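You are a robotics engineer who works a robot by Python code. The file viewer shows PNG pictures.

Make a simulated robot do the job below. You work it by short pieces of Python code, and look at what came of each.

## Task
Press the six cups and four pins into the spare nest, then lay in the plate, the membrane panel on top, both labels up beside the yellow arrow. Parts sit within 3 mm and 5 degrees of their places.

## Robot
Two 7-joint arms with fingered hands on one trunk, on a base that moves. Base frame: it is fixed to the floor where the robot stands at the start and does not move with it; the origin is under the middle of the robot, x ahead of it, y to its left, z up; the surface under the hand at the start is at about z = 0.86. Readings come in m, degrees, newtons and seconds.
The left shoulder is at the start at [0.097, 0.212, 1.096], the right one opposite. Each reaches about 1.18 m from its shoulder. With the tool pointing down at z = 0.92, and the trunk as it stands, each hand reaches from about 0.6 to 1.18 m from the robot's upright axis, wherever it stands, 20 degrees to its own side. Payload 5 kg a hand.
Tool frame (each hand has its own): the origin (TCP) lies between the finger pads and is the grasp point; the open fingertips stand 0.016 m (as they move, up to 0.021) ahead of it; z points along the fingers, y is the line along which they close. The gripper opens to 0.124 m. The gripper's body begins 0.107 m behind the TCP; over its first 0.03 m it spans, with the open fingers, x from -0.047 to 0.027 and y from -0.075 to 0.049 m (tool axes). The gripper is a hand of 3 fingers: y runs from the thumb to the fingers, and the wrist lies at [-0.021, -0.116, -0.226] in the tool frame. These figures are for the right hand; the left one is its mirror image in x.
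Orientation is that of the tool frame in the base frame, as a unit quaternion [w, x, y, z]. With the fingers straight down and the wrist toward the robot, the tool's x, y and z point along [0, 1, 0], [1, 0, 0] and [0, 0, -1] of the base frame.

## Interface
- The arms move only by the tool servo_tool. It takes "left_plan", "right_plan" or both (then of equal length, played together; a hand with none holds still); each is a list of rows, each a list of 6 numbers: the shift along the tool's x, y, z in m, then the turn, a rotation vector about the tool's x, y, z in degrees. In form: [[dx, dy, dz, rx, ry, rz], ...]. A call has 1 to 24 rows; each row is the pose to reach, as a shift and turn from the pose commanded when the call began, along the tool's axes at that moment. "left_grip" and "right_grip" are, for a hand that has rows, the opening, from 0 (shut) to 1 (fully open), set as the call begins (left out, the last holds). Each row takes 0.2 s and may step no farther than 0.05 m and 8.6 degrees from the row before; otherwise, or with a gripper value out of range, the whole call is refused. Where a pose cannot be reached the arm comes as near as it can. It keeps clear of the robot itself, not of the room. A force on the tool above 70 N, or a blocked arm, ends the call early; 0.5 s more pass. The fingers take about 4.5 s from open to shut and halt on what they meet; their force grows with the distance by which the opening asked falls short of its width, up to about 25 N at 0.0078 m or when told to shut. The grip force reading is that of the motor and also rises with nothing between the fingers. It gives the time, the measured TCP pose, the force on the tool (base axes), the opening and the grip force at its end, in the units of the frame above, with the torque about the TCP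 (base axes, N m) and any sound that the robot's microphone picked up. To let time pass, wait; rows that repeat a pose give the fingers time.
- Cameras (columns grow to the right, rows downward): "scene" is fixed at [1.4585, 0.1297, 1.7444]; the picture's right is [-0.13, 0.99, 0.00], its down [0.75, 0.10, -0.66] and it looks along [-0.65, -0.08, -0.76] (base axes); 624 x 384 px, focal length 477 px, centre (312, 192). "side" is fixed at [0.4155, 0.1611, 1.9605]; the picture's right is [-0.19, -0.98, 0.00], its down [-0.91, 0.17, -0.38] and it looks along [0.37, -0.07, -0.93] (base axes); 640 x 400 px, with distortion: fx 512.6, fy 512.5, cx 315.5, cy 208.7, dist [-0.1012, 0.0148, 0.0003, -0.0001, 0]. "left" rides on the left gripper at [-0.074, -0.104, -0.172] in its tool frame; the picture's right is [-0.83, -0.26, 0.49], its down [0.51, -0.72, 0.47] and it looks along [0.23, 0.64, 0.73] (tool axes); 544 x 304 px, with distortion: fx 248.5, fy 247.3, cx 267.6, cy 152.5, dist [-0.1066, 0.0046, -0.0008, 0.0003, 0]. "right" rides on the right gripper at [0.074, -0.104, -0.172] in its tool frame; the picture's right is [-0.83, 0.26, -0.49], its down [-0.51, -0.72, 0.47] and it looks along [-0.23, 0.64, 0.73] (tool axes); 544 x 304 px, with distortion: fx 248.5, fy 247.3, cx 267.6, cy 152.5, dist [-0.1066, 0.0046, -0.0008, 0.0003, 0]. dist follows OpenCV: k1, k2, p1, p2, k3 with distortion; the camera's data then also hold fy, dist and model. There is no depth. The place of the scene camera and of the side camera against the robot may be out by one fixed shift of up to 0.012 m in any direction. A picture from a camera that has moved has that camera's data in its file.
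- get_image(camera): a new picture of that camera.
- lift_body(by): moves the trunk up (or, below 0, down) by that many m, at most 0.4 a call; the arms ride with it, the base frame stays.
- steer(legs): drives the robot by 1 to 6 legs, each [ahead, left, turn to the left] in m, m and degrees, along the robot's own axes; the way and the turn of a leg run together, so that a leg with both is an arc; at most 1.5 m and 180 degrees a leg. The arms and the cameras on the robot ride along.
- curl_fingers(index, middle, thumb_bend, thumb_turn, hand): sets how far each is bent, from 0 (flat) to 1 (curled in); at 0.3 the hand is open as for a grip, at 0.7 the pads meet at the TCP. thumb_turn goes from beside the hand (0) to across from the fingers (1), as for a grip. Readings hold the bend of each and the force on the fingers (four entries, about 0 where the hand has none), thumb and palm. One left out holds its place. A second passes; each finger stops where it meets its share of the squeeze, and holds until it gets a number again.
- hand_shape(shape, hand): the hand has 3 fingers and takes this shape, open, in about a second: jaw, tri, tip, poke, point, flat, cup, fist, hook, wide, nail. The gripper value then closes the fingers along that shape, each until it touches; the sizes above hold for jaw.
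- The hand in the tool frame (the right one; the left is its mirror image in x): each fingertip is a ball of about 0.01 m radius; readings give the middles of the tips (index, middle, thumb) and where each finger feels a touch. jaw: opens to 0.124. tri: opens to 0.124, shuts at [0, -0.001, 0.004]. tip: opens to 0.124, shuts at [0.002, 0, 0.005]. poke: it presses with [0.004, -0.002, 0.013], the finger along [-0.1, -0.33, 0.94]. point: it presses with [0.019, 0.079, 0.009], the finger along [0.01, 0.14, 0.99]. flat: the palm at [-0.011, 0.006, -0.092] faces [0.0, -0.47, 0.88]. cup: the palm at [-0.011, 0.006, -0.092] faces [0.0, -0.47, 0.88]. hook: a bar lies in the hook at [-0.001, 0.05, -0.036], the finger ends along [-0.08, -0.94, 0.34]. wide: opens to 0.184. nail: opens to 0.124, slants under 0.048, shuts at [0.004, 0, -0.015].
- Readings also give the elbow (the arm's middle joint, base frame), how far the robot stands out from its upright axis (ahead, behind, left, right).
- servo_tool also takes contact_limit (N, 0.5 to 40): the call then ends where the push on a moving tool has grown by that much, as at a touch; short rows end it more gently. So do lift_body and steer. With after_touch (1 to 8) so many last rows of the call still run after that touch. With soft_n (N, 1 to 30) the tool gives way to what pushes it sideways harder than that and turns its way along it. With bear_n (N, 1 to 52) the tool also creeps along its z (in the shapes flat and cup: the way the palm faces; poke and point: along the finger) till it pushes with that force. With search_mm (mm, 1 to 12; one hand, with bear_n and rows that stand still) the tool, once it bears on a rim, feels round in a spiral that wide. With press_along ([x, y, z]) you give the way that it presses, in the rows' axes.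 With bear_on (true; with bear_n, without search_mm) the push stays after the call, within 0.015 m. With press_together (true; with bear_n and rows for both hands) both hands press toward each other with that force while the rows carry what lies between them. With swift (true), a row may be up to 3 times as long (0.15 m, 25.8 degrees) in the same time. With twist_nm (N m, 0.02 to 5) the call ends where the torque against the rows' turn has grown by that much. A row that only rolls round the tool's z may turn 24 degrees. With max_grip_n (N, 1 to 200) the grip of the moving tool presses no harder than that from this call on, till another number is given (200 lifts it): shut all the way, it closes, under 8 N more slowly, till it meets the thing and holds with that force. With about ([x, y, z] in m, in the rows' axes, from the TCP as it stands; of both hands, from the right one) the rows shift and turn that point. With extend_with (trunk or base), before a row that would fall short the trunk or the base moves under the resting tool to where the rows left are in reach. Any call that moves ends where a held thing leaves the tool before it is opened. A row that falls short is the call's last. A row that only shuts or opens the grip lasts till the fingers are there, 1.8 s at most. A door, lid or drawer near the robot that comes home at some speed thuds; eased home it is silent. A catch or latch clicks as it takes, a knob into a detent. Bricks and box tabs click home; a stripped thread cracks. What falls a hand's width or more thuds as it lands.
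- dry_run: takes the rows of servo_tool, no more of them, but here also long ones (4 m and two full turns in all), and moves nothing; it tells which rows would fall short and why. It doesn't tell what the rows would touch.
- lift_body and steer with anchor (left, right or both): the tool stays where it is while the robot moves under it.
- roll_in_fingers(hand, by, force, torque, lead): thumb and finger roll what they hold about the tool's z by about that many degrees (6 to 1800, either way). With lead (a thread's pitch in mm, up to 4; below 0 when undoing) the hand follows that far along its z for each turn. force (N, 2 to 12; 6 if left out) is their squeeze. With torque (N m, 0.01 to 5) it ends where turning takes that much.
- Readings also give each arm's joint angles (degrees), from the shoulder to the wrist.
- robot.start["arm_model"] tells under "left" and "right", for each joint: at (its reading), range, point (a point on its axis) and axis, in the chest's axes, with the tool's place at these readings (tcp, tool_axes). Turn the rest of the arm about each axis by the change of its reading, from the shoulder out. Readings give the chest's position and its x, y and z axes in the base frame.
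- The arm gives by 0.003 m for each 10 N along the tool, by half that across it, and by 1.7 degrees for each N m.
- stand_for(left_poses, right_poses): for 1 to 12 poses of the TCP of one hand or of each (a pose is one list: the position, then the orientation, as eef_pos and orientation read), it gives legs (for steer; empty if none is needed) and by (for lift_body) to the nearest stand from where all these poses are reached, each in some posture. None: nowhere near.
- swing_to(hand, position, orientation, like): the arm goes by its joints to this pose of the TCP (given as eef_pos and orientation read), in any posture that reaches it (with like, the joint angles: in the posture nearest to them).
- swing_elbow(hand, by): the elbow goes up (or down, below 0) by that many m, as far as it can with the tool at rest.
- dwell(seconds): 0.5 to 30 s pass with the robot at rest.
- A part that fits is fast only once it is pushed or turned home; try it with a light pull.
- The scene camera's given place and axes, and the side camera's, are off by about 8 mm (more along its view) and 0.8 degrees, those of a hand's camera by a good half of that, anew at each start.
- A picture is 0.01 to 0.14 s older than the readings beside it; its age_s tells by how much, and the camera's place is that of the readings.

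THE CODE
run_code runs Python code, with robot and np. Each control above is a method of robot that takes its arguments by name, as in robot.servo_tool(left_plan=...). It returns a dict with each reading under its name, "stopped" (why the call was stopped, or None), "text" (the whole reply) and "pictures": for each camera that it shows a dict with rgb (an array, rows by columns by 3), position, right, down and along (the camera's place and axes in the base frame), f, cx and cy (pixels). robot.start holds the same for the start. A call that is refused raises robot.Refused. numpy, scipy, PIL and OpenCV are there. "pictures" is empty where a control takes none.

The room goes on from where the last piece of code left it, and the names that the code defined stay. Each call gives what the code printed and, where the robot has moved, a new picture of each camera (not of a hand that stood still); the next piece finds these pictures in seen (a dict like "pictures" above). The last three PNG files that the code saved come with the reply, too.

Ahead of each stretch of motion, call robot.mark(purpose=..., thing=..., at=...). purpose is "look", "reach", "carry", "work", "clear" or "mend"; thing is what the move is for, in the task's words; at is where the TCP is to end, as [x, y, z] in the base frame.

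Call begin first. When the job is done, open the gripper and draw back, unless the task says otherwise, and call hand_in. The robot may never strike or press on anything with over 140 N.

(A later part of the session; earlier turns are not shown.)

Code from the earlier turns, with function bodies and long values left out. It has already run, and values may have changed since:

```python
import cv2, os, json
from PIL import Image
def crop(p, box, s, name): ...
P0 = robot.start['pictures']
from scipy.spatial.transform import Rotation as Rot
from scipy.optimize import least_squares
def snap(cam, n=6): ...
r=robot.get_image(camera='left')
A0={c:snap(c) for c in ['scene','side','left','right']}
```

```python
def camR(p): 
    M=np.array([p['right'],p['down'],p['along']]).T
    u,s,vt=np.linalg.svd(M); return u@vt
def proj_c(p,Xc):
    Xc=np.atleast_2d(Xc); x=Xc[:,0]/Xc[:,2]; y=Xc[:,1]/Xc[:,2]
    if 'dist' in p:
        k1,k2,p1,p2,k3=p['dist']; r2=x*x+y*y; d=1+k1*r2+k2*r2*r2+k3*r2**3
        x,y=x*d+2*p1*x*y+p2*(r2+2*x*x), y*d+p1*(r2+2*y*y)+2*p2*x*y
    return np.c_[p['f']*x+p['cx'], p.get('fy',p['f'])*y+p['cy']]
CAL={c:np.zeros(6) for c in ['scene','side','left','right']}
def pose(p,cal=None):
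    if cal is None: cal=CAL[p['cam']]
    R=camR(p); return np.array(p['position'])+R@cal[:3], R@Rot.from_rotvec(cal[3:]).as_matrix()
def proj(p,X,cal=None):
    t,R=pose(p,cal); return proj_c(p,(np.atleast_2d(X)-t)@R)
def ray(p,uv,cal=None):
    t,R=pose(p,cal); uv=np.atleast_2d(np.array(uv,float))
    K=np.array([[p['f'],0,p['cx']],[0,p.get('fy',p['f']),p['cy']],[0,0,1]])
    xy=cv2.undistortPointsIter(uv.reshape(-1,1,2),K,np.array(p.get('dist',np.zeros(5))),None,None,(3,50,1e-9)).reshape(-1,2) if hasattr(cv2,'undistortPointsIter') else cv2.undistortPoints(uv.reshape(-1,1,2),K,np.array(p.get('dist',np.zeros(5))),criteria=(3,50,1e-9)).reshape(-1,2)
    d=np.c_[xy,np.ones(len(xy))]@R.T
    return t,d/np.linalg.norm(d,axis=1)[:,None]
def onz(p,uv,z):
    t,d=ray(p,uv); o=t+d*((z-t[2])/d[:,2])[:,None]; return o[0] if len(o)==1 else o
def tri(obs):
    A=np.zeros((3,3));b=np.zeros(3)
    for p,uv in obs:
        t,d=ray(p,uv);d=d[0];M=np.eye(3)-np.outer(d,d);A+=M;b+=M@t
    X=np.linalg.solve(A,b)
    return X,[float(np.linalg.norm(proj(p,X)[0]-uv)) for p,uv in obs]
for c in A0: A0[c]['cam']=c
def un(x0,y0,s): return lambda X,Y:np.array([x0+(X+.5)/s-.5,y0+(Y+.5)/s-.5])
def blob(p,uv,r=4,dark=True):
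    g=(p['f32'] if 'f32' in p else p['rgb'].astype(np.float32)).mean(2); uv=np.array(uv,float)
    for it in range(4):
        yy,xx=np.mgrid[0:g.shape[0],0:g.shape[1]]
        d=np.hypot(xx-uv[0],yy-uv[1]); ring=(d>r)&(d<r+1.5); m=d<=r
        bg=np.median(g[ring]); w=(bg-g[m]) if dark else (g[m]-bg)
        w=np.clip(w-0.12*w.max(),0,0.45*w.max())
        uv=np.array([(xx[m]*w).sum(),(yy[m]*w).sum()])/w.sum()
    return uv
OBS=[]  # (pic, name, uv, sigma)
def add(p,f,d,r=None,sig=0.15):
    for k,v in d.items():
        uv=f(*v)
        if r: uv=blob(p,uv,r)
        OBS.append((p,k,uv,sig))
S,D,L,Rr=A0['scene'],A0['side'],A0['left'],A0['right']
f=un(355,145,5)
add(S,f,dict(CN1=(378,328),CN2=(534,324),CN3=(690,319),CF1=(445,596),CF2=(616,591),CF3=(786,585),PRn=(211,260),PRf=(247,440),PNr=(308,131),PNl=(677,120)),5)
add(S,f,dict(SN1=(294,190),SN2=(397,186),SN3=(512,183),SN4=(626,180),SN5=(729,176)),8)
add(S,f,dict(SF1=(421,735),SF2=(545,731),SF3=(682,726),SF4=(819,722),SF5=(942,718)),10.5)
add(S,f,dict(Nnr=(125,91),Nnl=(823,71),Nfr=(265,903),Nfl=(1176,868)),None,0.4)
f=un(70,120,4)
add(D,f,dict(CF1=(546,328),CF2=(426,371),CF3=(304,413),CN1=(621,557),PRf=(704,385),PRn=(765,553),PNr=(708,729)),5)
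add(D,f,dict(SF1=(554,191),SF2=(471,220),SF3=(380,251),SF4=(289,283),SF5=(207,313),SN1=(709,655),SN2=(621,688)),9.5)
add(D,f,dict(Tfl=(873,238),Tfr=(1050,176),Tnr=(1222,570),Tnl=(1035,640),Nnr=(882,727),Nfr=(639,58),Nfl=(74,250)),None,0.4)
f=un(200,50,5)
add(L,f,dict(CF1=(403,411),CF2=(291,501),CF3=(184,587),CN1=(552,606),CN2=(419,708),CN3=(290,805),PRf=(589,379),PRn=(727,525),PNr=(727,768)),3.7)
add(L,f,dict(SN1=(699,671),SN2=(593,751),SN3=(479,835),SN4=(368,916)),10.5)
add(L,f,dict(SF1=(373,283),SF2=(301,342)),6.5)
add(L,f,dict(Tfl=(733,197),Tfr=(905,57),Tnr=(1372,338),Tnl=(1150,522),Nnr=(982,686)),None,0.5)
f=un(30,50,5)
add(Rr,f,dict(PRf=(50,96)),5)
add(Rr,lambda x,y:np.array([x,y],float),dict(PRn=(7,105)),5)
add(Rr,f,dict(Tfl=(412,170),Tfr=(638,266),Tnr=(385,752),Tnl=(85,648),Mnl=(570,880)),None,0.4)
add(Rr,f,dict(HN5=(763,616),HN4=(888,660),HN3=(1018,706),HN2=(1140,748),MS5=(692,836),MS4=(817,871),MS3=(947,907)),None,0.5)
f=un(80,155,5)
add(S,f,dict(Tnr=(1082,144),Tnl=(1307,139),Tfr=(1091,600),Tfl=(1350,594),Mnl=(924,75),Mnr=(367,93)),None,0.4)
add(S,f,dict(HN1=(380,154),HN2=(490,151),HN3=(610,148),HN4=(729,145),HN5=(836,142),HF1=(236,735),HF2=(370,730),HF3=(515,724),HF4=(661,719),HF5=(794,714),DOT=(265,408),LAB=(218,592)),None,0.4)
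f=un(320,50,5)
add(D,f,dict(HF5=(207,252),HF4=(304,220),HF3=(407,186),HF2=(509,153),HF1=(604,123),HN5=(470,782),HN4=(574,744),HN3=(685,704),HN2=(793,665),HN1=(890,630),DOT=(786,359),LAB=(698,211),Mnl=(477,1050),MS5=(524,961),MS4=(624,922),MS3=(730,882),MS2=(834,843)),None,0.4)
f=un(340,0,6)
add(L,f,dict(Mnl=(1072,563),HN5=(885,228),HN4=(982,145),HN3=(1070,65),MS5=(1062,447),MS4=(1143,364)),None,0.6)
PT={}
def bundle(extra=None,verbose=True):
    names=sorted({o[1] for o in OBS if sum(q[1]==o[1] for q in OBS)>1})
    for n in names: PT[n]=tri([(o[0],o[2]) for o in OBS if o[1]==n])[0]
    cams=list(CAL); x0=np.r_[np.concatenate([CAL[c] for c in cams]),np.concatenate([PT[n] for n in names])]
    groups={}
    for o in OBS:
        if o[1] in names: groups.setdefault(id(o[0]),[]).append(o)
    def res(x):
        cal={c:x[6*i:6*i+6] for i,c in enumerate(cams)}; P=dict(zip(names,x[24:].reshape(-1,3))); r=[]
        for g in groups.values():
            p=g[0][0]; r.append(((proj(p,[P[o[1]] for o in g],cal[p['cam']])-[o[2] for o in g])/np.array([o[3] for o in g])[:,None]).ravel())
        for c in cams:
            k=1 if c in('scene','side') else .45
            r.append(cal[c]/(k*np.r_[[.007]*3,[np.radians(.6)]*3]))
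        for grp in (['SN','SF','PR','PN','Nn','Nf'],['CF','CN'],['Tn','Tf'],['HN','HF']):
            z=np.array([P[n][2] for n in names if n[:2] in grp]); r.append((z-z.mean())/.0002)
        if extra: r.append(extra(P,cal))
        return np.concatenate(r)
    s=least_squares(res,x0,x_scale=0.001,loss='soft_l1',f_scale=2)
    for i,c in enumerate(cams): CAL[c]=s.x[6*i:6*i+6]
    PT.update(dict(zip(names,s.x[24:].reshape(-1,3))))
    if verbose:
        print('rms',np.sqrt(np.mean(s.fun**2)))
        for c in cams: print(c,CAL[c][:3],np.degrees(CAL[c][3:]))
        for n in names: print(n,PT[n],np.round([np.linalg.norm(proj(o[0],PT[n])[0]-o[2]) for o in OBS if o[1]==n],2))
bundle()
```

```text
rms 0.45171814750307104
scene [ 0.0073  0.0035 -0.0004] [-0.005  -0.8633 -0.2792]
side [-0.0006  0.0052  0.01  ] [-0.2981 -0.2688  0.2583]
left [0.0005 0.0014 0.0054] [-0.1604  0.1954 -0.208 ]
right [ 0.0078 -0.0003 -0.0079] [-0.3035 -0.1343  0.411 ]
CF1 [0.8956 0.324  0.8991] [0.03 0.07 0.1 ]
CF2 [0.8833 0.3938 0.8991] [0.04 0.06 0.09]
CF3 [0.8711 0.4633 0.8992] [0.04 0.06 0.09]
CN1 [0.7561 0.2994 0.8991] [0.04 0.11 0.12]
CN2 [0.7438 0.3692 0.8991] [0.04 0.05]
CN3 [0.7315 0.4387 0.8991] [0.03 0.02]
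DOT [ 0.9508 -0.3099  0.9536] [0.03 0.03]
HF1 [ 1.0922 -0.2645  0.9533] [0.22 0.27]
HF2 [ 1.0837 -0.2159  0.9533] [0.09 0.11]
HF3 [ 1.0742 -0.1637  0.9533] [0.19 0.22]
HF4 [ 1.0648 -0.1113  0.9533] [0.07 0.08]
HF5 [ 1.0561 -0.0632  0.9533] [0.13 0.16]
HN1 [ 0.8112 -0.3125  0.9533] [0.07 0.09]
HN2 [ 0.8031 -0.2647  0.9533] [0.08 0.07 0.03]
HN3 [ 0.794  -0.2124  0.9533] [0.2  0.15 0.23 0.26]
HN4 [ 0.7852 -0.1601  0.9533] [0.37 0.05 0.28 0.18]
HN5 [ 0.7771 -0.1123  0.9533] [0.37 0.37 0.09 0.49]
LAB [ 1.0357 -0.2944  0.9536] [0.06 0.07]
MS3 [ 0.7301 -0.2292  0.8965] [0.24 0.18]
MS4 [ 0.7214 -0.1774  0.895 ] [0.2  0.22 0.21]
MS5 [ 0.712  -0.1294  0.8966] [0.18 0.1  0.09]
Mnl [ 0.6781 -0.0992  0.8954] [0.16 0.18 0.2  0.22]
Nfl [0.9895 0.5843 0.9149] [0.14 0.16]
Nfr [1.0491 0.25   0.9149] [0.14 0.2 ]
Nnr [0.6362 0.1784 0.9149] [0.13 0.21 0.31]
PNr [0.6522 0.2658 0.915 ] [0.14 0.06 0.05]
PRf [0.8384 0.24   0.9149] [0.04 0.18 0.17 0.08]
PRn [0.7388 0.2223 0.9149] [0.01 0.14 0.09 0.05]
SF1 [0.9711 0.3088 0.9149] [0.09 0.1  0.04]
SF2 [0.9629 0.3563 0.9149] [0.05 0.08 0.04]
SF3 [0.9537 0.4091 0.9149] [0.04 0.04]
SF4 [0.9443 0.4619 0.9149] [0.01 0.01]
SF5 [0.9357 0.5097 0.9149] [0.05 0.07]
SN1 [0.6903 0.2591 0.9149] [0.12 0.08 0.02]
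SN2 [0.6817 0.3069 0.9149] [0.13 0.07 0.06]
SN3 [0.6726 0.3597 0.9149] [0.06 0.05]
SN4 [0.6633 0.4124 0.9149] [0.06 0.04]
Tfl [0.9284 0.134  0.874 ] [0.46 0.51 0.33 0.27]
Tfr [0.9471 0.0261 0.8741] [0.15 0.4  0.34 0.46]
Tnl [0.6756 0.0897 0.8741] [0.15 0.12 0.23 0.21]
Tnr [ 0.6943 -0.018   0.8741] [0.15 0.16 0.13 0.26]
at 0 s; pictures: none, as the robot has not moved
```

```python
from PIL import ImageDraw
def setframe():
    global TH,U,V,O
    d=np.mean([PT['SF%d'%i]-PT['SN%d'%i] for i in (1,2,3,4)],0); TH=np.arctan2(d[1],d[0])
    U=np.array([np.cos(TH),np.sin(TH),0]);V=np.array([-np.sin(TH),np.cos(TH),0]); O=(PT['SF3']+PT['SN3'])/2*[1,1,0]
setframe(); Z=np.array([0,0,1.])
def loc(X): X=np.array(X)-O; return np.stack([X@U,X@V,X@Z],-1)
def wor(u,v,z): return O+np.multiply.outer(u,U)+np.multiply.outer(v,V)+np.multiply.outer(z,Z)
print(np.degrees(TH),O)
PT['PNl']=onz(S,[o[2] for o in OBS if o[1]=='PNl'][0],0.9149)
for n in PT: print(n,loc(PT[n]),end='; ')
def ortho(p,u0,u1,v0,v1,z,res=0.0004,name=None,grid=0.02):
    us=np.arange(u1,u0,-res); vs=np.arange(v1,v0,-res)
    uu,vv=np.meshgrid(us,vs,indexing='ij'); X=wor(uu.ravel(),vv.ravel(),np.full(uu.size,z))
    q=proj(p,X).reshape(len(us),len(vs),2).astype(np.float32)
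    im=cv2.remap(p['rgb'],q[...,0],q[...,1],cv2.INTER_CUBIC)
    I=Image.fromarray(im); d=ImageDraw.Draw(I)
    if grid:
        for u in np.arange(np.ceil(u0/grid)*grid,u1,grid):
            d.text((0,(u1-u)/res-5),'%d'%round(u*1000),fill=(255,0,0))
            for v in np.arange(np.ceil(v0/grid)*grid,v1,grid):
                x,y=(v1-v)/res,(u1-u)/res; d.line([x-2,y,x+2,y],fill=(255,0,0)); d.line([x,y-2,x,y+2],fill=(255,0,0))
        for v in np.arange(np.ceil(v0/grid)*grid,v1,grid): d.text(((v1-v)/res-10,0),'%d'%round(v*1000),fill=(255,0,0))
    if name: I.save(name)
    return np.array(I)
ortho(D,-.26,.24,-.80,-.38,0.9533,name='a.png');ortho(S,-.26,.24,-.80,-.38,0.9533,name='b.png');ortho(S,-.24,.24,-.2,.2,0.9149,name='c.png');
```

```text
9.984724577356792 [0.8132 0.3844 0.    ]
CF1 [ 0.0707 -0.0738  0.8991]; CF2 [ 0.0706 -0.0029  0.8991]; CF3 [0.0707 0.0676 0.8992]; CN1 [-0.0709 -0.0739  0.8991]; CN2 [-0.0709 -0.003   0.8991]; CN3 [-0.071   0.0676  0.8991]; DOT [ 0.0151 -0.7076  0.9536]; HF1 [ 0.1623 -0.6875  0.9533]; HF2 [ 0.1624 -0.6381  0.9533]; HF3 [ 0.1621 -0.5851  0.9533]; HF4 [ 0.1619 -0.5318  0.9533]; HF5 [ 0.1616 -0.483   0.9533]; HN1 [-0.1228 -0.686   0.9533]; HN2 [-0.1225 -0.6376  0.9533]; HN3 [-0.1223 -0.5845  0.9533]; HN4 [-0.1219 -0.5314  0.9533]; HN5 [-0.1216 -0.4829  0.9533]; LAB [ 0.1015 -0.7072  0.9536]; MS3 [-0.1882 -0.5899  0.8965]; MS4 [-0.1878 -0.5374  0.895 ]; MS5 [-0.1888 -0.4884  0.8966]; Mnl [-0.2168 -0.4529  0.8954]; Nfl [0.2083 0.1663 0.9149]; Nfr [ 0.209  -0.1733  0.9149]; Nnr [-0.21   -0.1722  0.9149]; PNr [-0.1791 -0.0889  0.915 ]; PRf [-0.0002 -0.1466  0.9149]; PRn [-0.1014 -0.1468  0.9149]; SF1 [ 0.1424 -0.1019  0.9149]; SF2 [ 0.1426 -0.0537  0.9149]; SF3 [ 0.1427 -0.      0.9149]; SF4 [0.1426 0.0535 0.9149]; SF5 [0.1424 0.1022 0.9149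]; SN1 [-0.1428 -0.1021  0.9149]; SN2 [-0.1429 -0.0536  0.9149]; SN3 [-0.1427  0.      0.9149]; SN4 [-0.1427  0.0536  0.9149]; Tfl [ 0.0701 -0.2666  0.874 ]; Tfr [ 0.0698 -0.3761  0.8741]; Tnl [-0.1866 -0.2664  0.8741]; Tnr [-0.1868 -0.3757  0.8741]; PNl [-0.1797  0.0881  0.9149];
at 0 s; pictures: a.png, b.png, c.png
```

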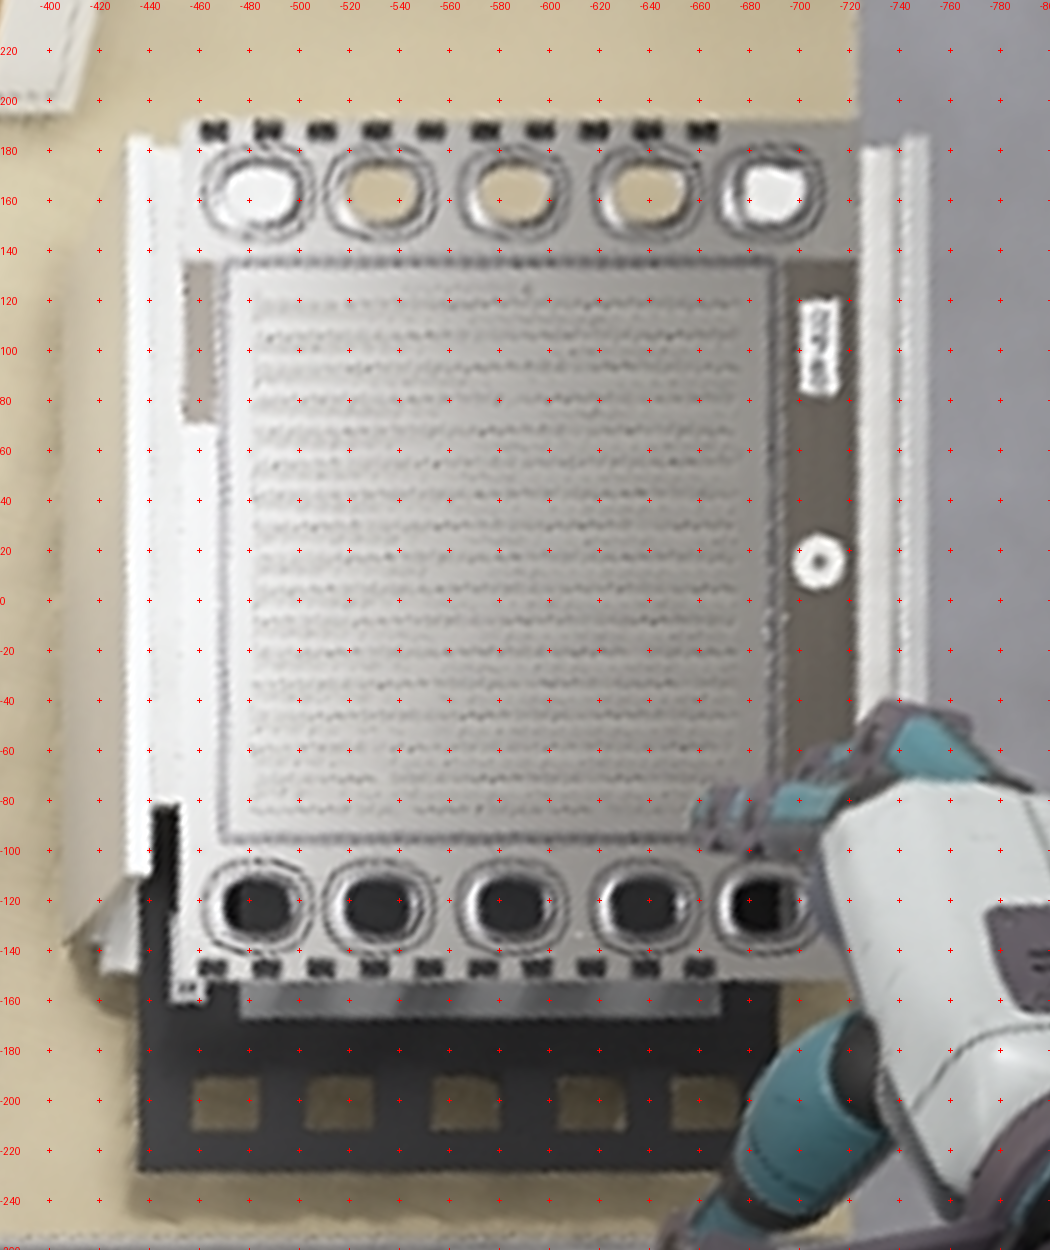

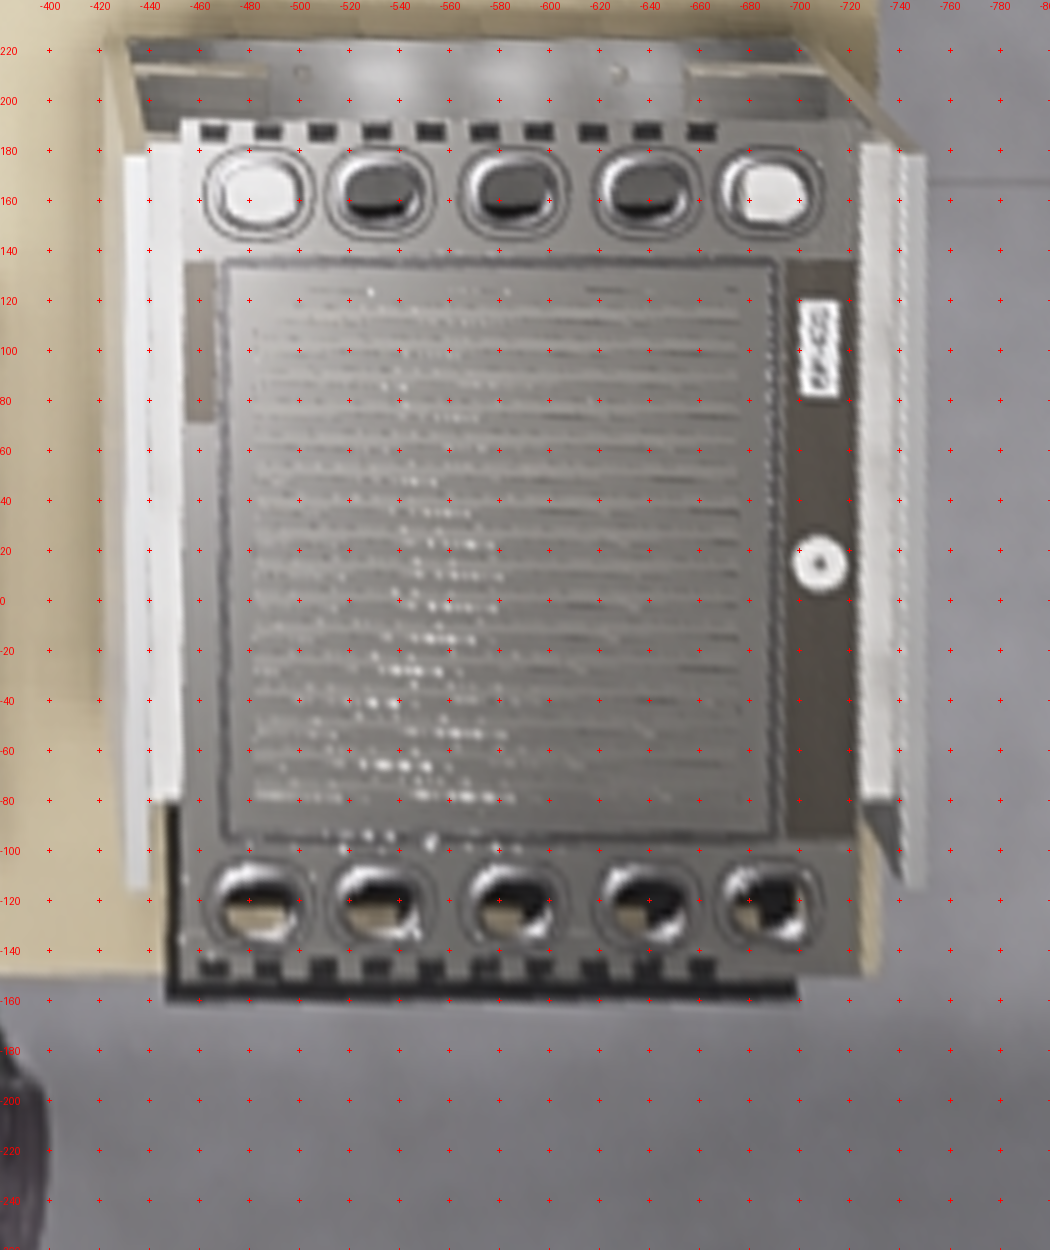

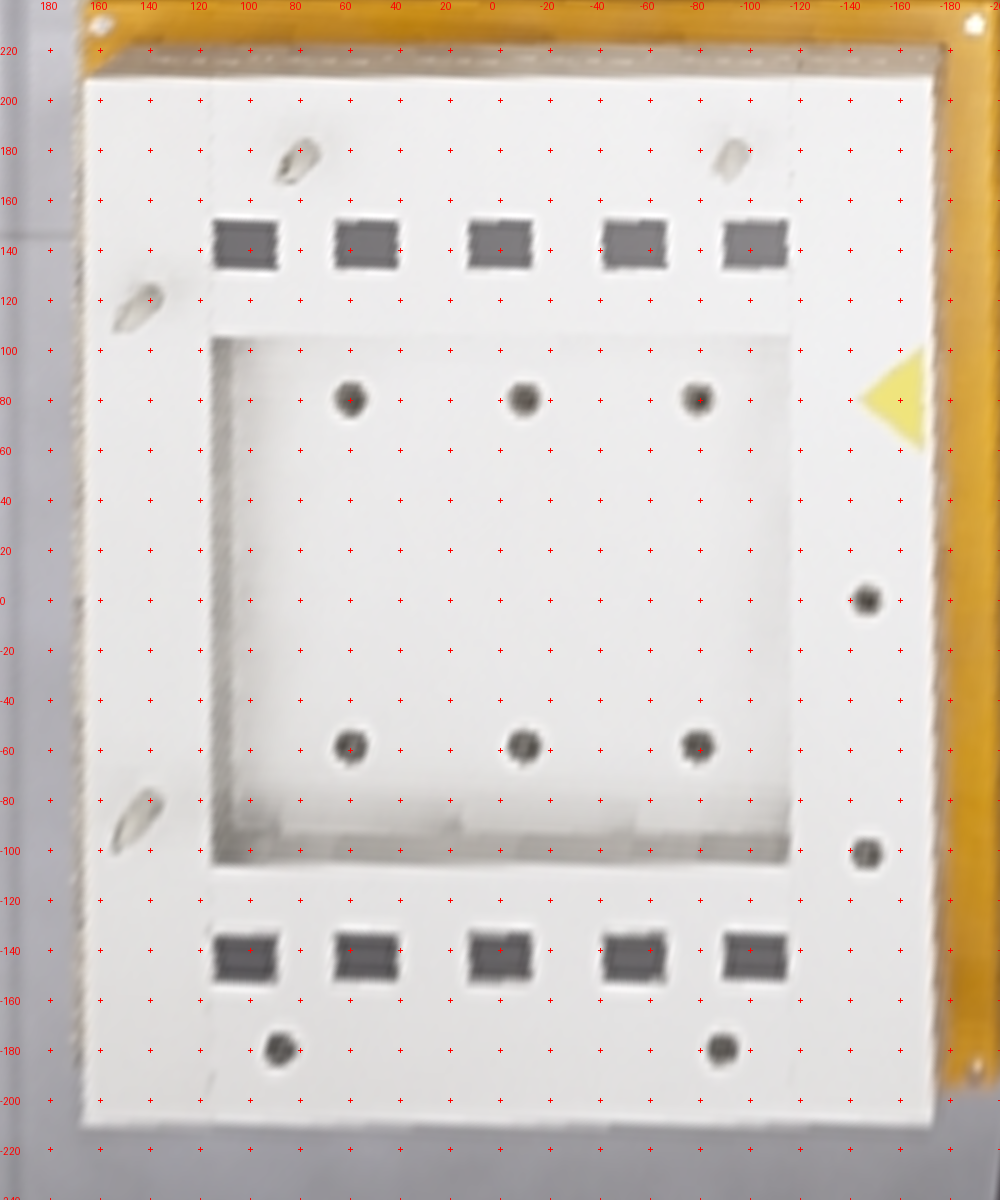

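```python
def mont(items,name):
    ims=[]
    for p,box,s in items:
        x0,y0,x1,y1=[int(b) for b in box]
        ims.append(cv2.resize(np.ascontiguousarray(p['rgb'][max(y0,0):y1,max(x0,0):x1]),None,fx=s,fy=s,interpolation=cv2.INTER_CUBIC))
    H=max(i.shape[0] for i in ims)
    Image.fromarray(np.hstack([np.pad(i,((0,H-i.shape[0]),(0,0),(0,0))) for i in ims])).save(name)
mont([(S,(160,0,230,100),10),(S,(435,0,505,100),10)],'a.png')
mont([(S,(295,178,355,280),11),(D,(290,160,375,280),9)],'b.png')
crop(Rr,(45,80,165,205),10,'c.png')
```

```text
at 0 s; pictures: a.png, b.png, c.png
```

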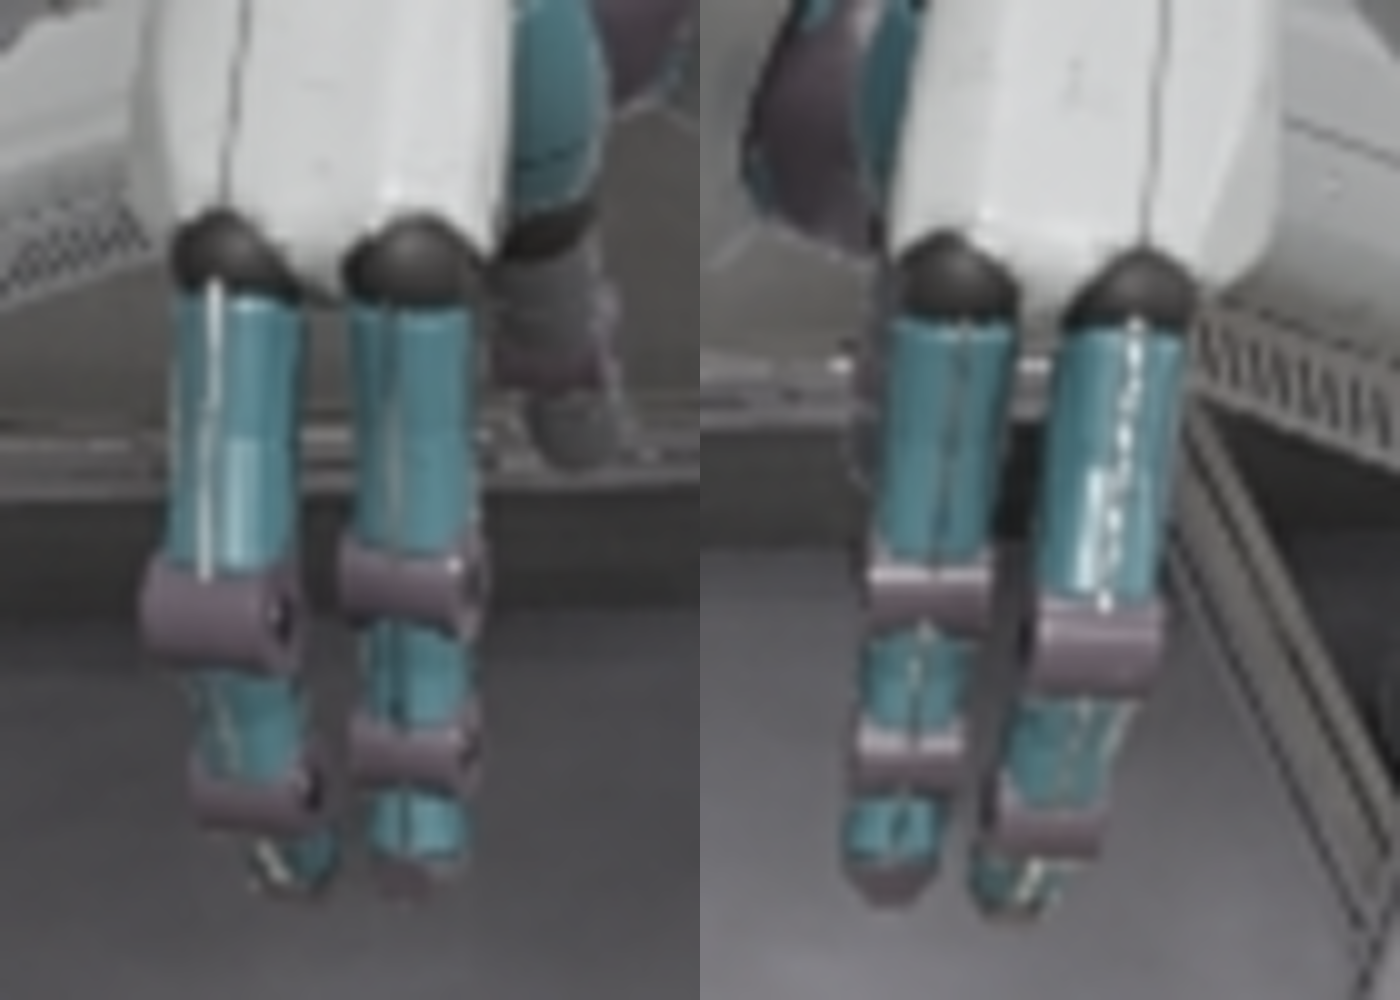

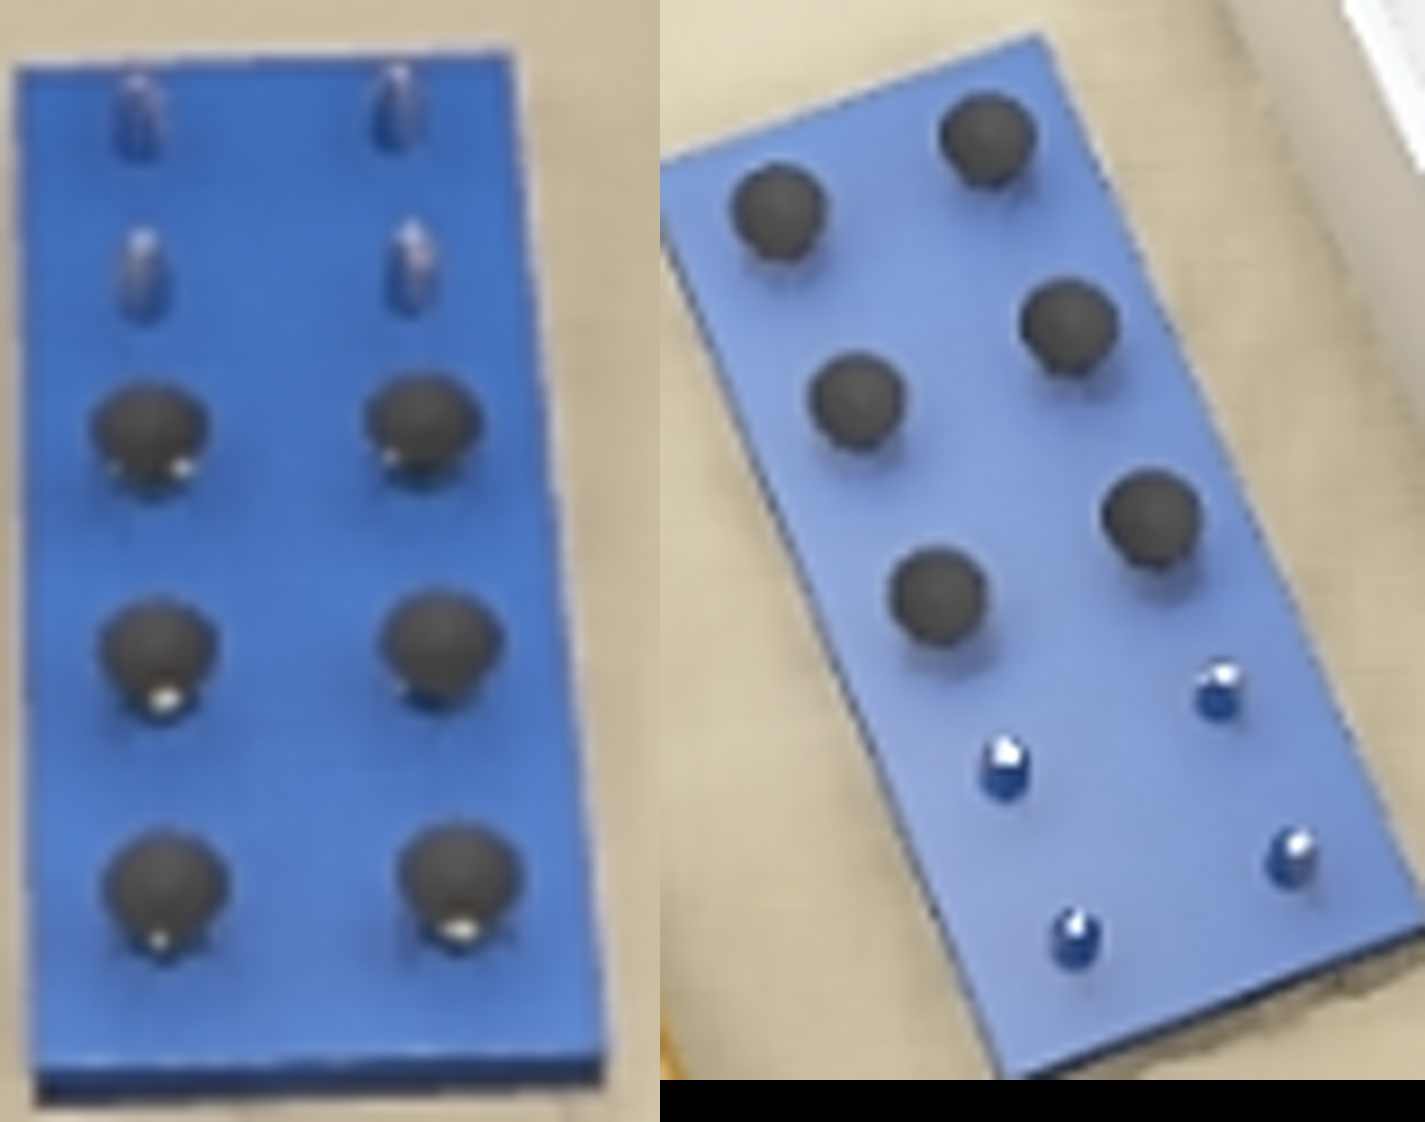

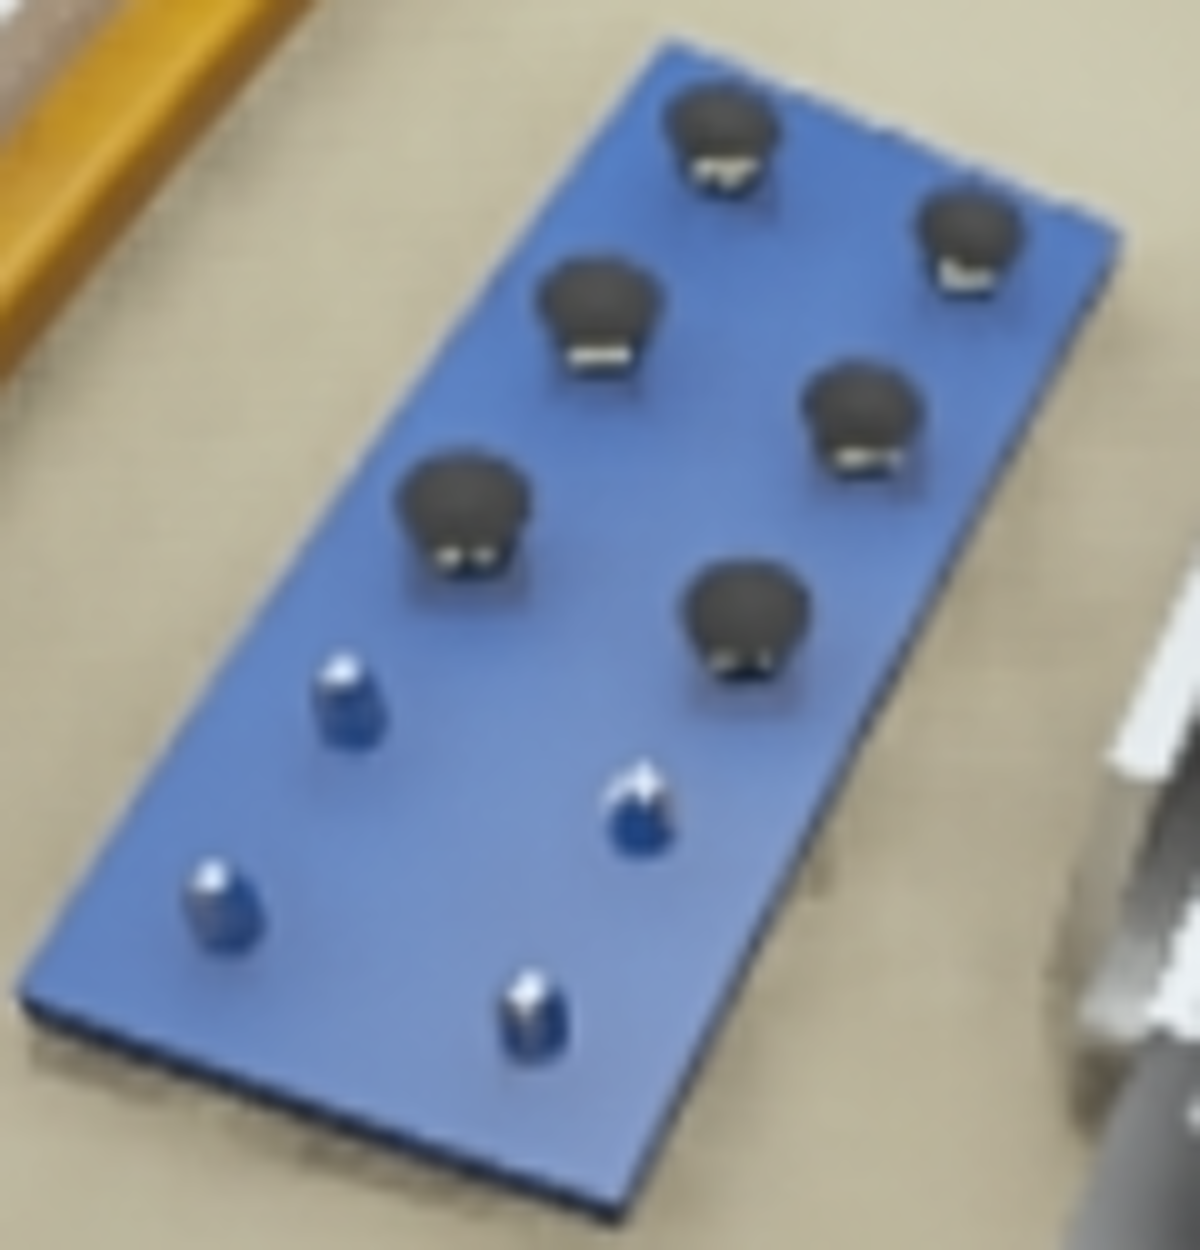

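```python
fs=un(295,178,11); fd0=un(290,160,9); fd=lambda x,y:fd0(x-660,y); fr=un(45,80,10)
T={'KL1':((460,873),(779,210),(722,122)),'KL2':((441,638),(857,400),(600,298)),'KL3':((423,419),(938,595),(463,498)),
'KR1':((165,882),(987,138),(970,228)),'KR2':((158,647),(1069,325),(862,405)),'KR3':((150,428),(1151,518),(745,608)),
'QL1':((412,226),(1006,745),(343,660)),'QL2':((398,65),(1076,918),(211,868)),'QR1':((144,234),(1227,668),(644,770)),'QR2':((137,73),(1299,838),(531,978))}
for k,(a,b,c) in T.items():
    ob=[(S,fs(*a)),(D,fd(*b)),(Rr,fr(*c))]
    X,e=tri(ob); PT[k]=X; print(k,X,loc(X),np.round(e,2))
    for p,uv in ob: OBS.append((p,k,uv,0.3 if k[0]=='K' else 0.5))
print('cup dia',np.linalg.norm(onz(D,fd(888,595),PT['KL3'][2])-onz(D,fd(988,595),PT['KL3'][2])))
print('pin dia',np.linalg.norm(onz(D,fd(979,772),.88)-onz(D,fd(1031,772),.88)))
def q2R(q): return Rot.from_quat([q[1],q[2],q[3],q[0]]).as_matrix()
def R2q(R): x,y,z,w=Rot.from_matrix(R).as_quat(); return [float(w),float(x),float(y),float(z)]
def Rz(a): return Rot.from_euler('z',a,degrees=True).as_matrix()
def Rx(a): return Rot.from_euler('x',a,degrees=True).as_matrix()
def Ry(a): return Rot.from_euler('y',a,degrees=True).as_matrix()
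RD=np.array([[0,1,0],[1,0,0],[0,0,-1.]]).T
CMD={h:(np.array(robot.start[h+'_eef_pos']),q2R(robot.start[h+'_orientation'])) for h in('left','right')}
LAST=robot.start
def rows(h,poses):
    p0,R0=CMD[h]
    return [[float(a) for a in np.r_[R0.T@(p-p0),np.degrees(Rot.from_matrix(R0.T@R).as_rotvec())]] for p,R in poses]
for yaw in (10,-20):
    print(robot.dry_run(left_plan=rows('left',[(PT['KL1']+[0,0,.06],Rz(yaw)@RD),(PT['KL1'],Rz(yaw)@RD),(PT['CF3']+[0,0,.06],Rz(yaw)@RD),(PT['QR2']+[0,0,.06],Rz(yaw)@RD),(PT['QR2'],Rz(yaw)@RD),(PT['PNl']+[0,0,.06],Rz(yaw)@RD),(PT['PNr']+[0,0,.06],Rz(yaw)@RD)]))['text'])
```

```text
KL1 [0.9034 0.1033 0.8917] [ 0.0401 -0.2925  0.8917] [0.21 0.11 0.21]
KL2 [0.8488 0.0937 0.8915] [-0.0153 -0.2925  0.8915] [0.23 0.19 0.25]
KL3 [0.7942 0.0841 0.8915] [-0.0707 -0.2925  0.8915] [0.3  0.13 0.41]
KR1 [0.9131 0.0476 0.8914] [ 0.04   -0.349   0.8914] [0.21 0.11 0.11]
KR2 [0.8585 0.0382 0.8914] [-0.0154 -0.3488  0.8914] [0.2  0.17 0.3 ]
KR3 [0.804  0.0287 0.8911] [-0.0707 -0.3488  0.8911] [0.24 0.08 0.28]
QL1 [0.7502 0.0761 0.8998] [-0.1155 -0.2927  0.8998] [0.09 0.1  0.23]
QL2 [0.7051 0.0682 0.8994] [-0.1613 -0.2926  0.8994] [0.21 0.09 0.34]
QR1 [0.7597 0.0205 0.8998] [-0.1157 -0.3491  0.8998] [0.13 0.34 0.36]
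QR2 [0.7149 0.0126 0.8995] [-0.1613 -0.3492  0.8995] [0.14 0.29 0.38]
cup dia 0.024404469244179244
pin dia 0.012638707687355356
every row is in reach
left fingertips at the last pose, as now bent (base frame): [[0.723, 0.27, 0.972], [0.718, 0.294, 0.971], [0.58, 0.254, 0.974]]
every row is in reach
left fingertips at the last pose, as now bent (base frame): [[0.715, 0.234, 0.972], [0.723, 0.257, 0.971], [0.584, 0.291, 0.974]]
at 0 s; pictures: scene, side
```

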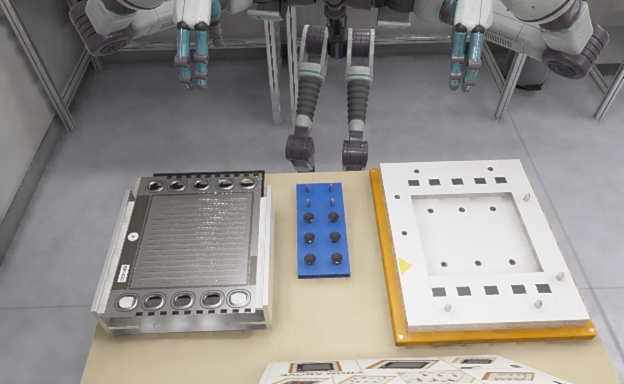

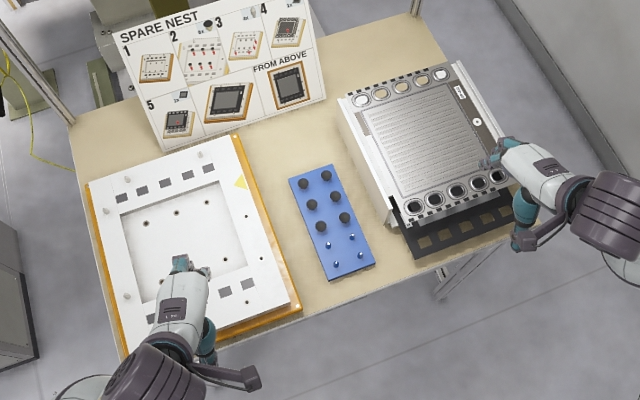

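```python
from scipy.spatial.transform import Slerp
from scipy.ndimage import gaussian_filter1d
def path(h,wps,step=0.04,astep=7.0,blend=0.03,n=None,start=None):
    """smooth eased path through waypoints [(p,R)], corners rounded"""
    W=[start or CMD[h]]+[(np.array(p,float),R) for p,R in wps]
    k=step/astep
    seg=[max(np.linalg.norm(b[0]-a[0]),k*np.degrees(Rot.from_matrix(a[1].T@b[1]).magnitude()),1e-6) for a,b in zip(W[:-1],W[1:])]
    s=np.r_[0,np.cumsum(seg)]; N=801; ss=np.linspace(0,s[-1],N)
    P=np.stack([np.interp(ss,s,[w[0][i] for w in W]) for i in range(3)],1)
    Q=Slerp(s,Rot.from_matrix([w[1] for w in W]))(np.clip(ss,0,s[-1])).as_quat()
    for i in range(1,N):
        if Q[i]@Q[i-1]<0: Q[i]*=-1
    X=np.c_[P,Q]
    if blend and len(W)>2:
        E=np.r_[2*X[0]-X[:0:-1],X,2*X[-1]-X[-2::-1]]
        X=gaussian_filter1d(E,min(blend/2.5/(ss[1]),N/5),axis=0)[N-1:2*N-1]
    if n is None: n=int(np.ceil(s[-1]/step))+(2 if s[-1]>step else 1)
    w=np.ones(n)
    if n>=5: w[[0,-1]]=.3; w[[1,-2]]=.7
    elif n>=3: w[[0,-1]]=.6
    t=np.cumsum(w)/w.sum()*s[-1]
    Y=np.stack([np.interp(t,ss,X[:,i]) for i in range(7)],1)
    return [(y[:3],Rot.from_quat(y[3:]).as_matrix()) for y in Y]
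def meas(h,r=None): r=r or LAST; return np.array(r[h+'_eef_pos']),q2R(r[h+'_orientation'])
LOG=[]
def show(r,hs):
    for h in hs:
        p,R=meas(h,r)
        print(f"t={r['time_s']} {h} pos{p} err{(p-CMD[h][0])*1000} rot{np.round(np.degrees(Rot.from_matrix(R@CMD[h][1].T).as_rotvec()),2)} F{r[h+'_force']} T{r[h+'_wrist_torque']} w={r[h+'_grip_width']} gf={r[h+'_grasp_force']} ff={r[h+'_finger forces']} stop={r['stopped']}")
    ex={k:v for k,v in r.items() if k not in robot.start}
    if ex: print('   ',ex)
def play(plans,quiet=False,**kw):
    global LAST
    n=len(next(iter(plans.values()))); m=int(np.ceil(n/24)); cuts=np.linspace(0,n,m+1).round().astype(int)
    for a,b in zip(cuts[:-1],cuts[1:]):
        r=robot.servo_tool(**{h+'_plan':rows(h,pl[a:b]) for h,pl in plans.items()},**kw); LAST=r; LOG.append({k:v for k,v in r.items() if k!='pictures'})
        for h,pl in plans.items(): CMD[h]=pl[b-1]
        if not quiet or r['stopped']: show(r,plans)
        if r['stopped'] or 'bear_n' in kw or 'soft_n' in kw:
            for h in plans: CMD[h]=meas(h)
        if r['stopped']: break
    return r
def go(h,wps,grip=None,step=0.04,astep=7.0,blend=0.03,n=None,**kw):
    if grip is not None: kw[h+'_grip']=float(grip)
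    return play({h:path(h,wps,step,astep,blend,n)},**kw)
def mark(purpose,thing,at): robot.mark(purpose=purpose,thing=thing,at=[round(float(a),4) for a in at])
_snap=snap
def snap(c,n=4):
    p=_snap(c,n); p['cam']=c
    if c in('left','right'): p['tcp']=meas(c); p['tips']=np.array(LAST[c+'_fingertips'])
    return p
RC=Rz(-50)@RD
tgt=PT['KL1']+[0,0,0.06]
pl=path('left',[(tgt+[-.02,.02,.04],RC),(tgt,RC)],step=0.035)
print(len(pl),robot.dry_run(left_plan=rows('left',pl))['text'])
print(robot.dry_run(left_plan=rows('left',[(tgt,RC)]+[(PT[k]+[0,0,.05],RC) for k in ['CF3','QR2','PNl','PNr','KR1']]))['text'])
```

```text
15 every row is in reach
left fingertips at the last pose, as now bent (base frame): [[0.941, 0.044, 0.948], [0.96, 0.06, 0.947], [0.856, 0.159, 0.95]]
every row is in reach
left fingertips at the last pose, as now bent (base frame): [[0.951, -0.012, 0.938], [0.97, 0.004, 0.937], [0.866, 0.103, 0.94]]
at 0 s; pictures: scene, side
```

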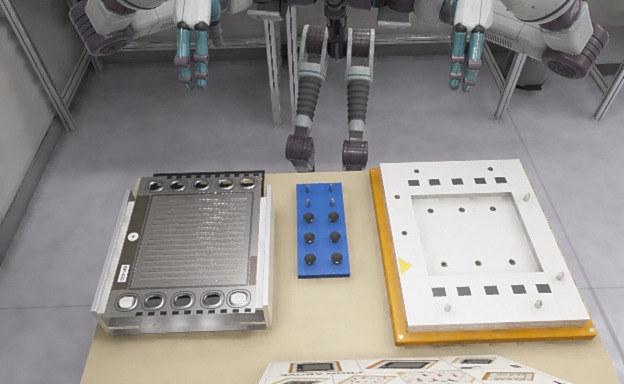

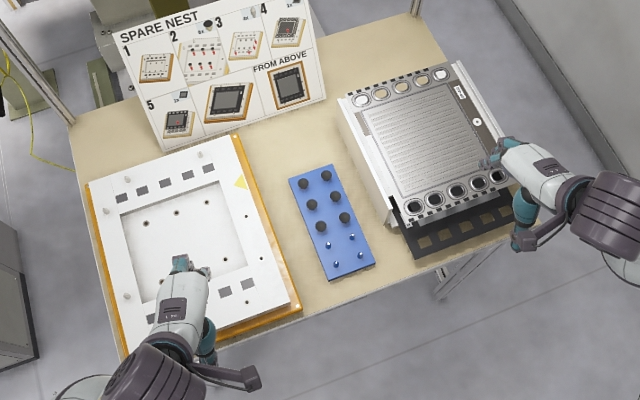

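```python
mark('reach','first cup',PT['KL1'])
r=play({'left':pl},left_grip=0.034/0.124)
print(r['text'])
A1={c:snap(c) for c in ['scene','side','left','right']}
crop(A1['left'],(100,30,500,304),3.5,'a.png')
mont([(A1['scene'],(280,120,380,280),6),(A1['right'],(40,0,170,160),6)],'b.png')
```

```text
t=3.5 left pos[0.9023 0.1031 0.9524] err[-1.0953 -0.2439  0.7487] rot[-0.25  0.03 -0.01] F[-0.7, 0.2, -0.2] T[0.0, 0.01, 0.02] w=0.0333 gf=0.0 ff=[0.1, 0.0, 0.0, 0.0, 0.1, 0.0] stop=None
    {"left joints allow a turn about the tool's z of": [80.0, -190.0]}
time_s: 3.5
left_eef_pos: [0.9023, 0.1031, 0.9524]
left_orientation: [0.002, 0.94, 0.342, -0.001]
left_force: [-0.7, 0.2, -0.2]
left_wrist_torque: [0.0, 0.01, 0.02]
left_grip_width: 0.0333
left_grasp_force: 0.0
left_shape: jaw
left_bend: [0.59, 0.59, 0.6, 1.0]
left_finger forces: [0.1, 0.0, 0.0, 0.0, 0.1, 0.0]
left_fingertips: [[-0.0083, 0.0258, 0.0049], [0.0151, 0.027, 0.0053], [0.0003, -0.0266, 0.003]]
left_joint angles: [110.1, 31.6, -52.8, 79.9, 76.8, -78.4, -9.7]
left_elbow: [0.5096, 0.4388, 1.0003]
right_eef_pos: [0.6682, -0.1869, 1.1914]
right_orientation: [0.0, 0.707, 0.707, 0.0]
right_force: [0.3, -0.7, 0.4]
right_wrist_torque: [-0.02, 0.01, 0.01]
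right_grip_width: 0.1239
right_grasp_force: 0.1
right_shape: jaw
right_bend: [0.3, 0.3, 0.3, 0.97]
right_finger forces: [0.1, 0.0, 0.0, 0.0, 0.0, 0.0]
right_fingertips: [[0.0089, 0.0715, 0.0037], [-0.0163, 0.0718, 0.0052], [-0.0002, -0.0727, 0.0016]]
right_joint angles: [126.1, 44.2, -45.2, 114.8, 72.3, -115.2, 56.5]
right_elbow: [0.4597, -0.5295, 1.1244]
left joints allow a turn about the tool's z of: [80.0, -190.0]
trunk travel left (down, up): [-0.285, 0.279]
robot x, y, heading: [0.0028, 0.0007, -0.3]
stands out: [0.972, 0.296, 0.536, 0.621]
chest position: [0.0802, 0.0002, 1.1065]
chest axes: [[0.812, 0.0, -0.5837], [0.0, 1.0, 0.0], [0.5837, 0.0, 0.812]]
at 4 s; pictures: scene, left, side, a.png, b.png
```

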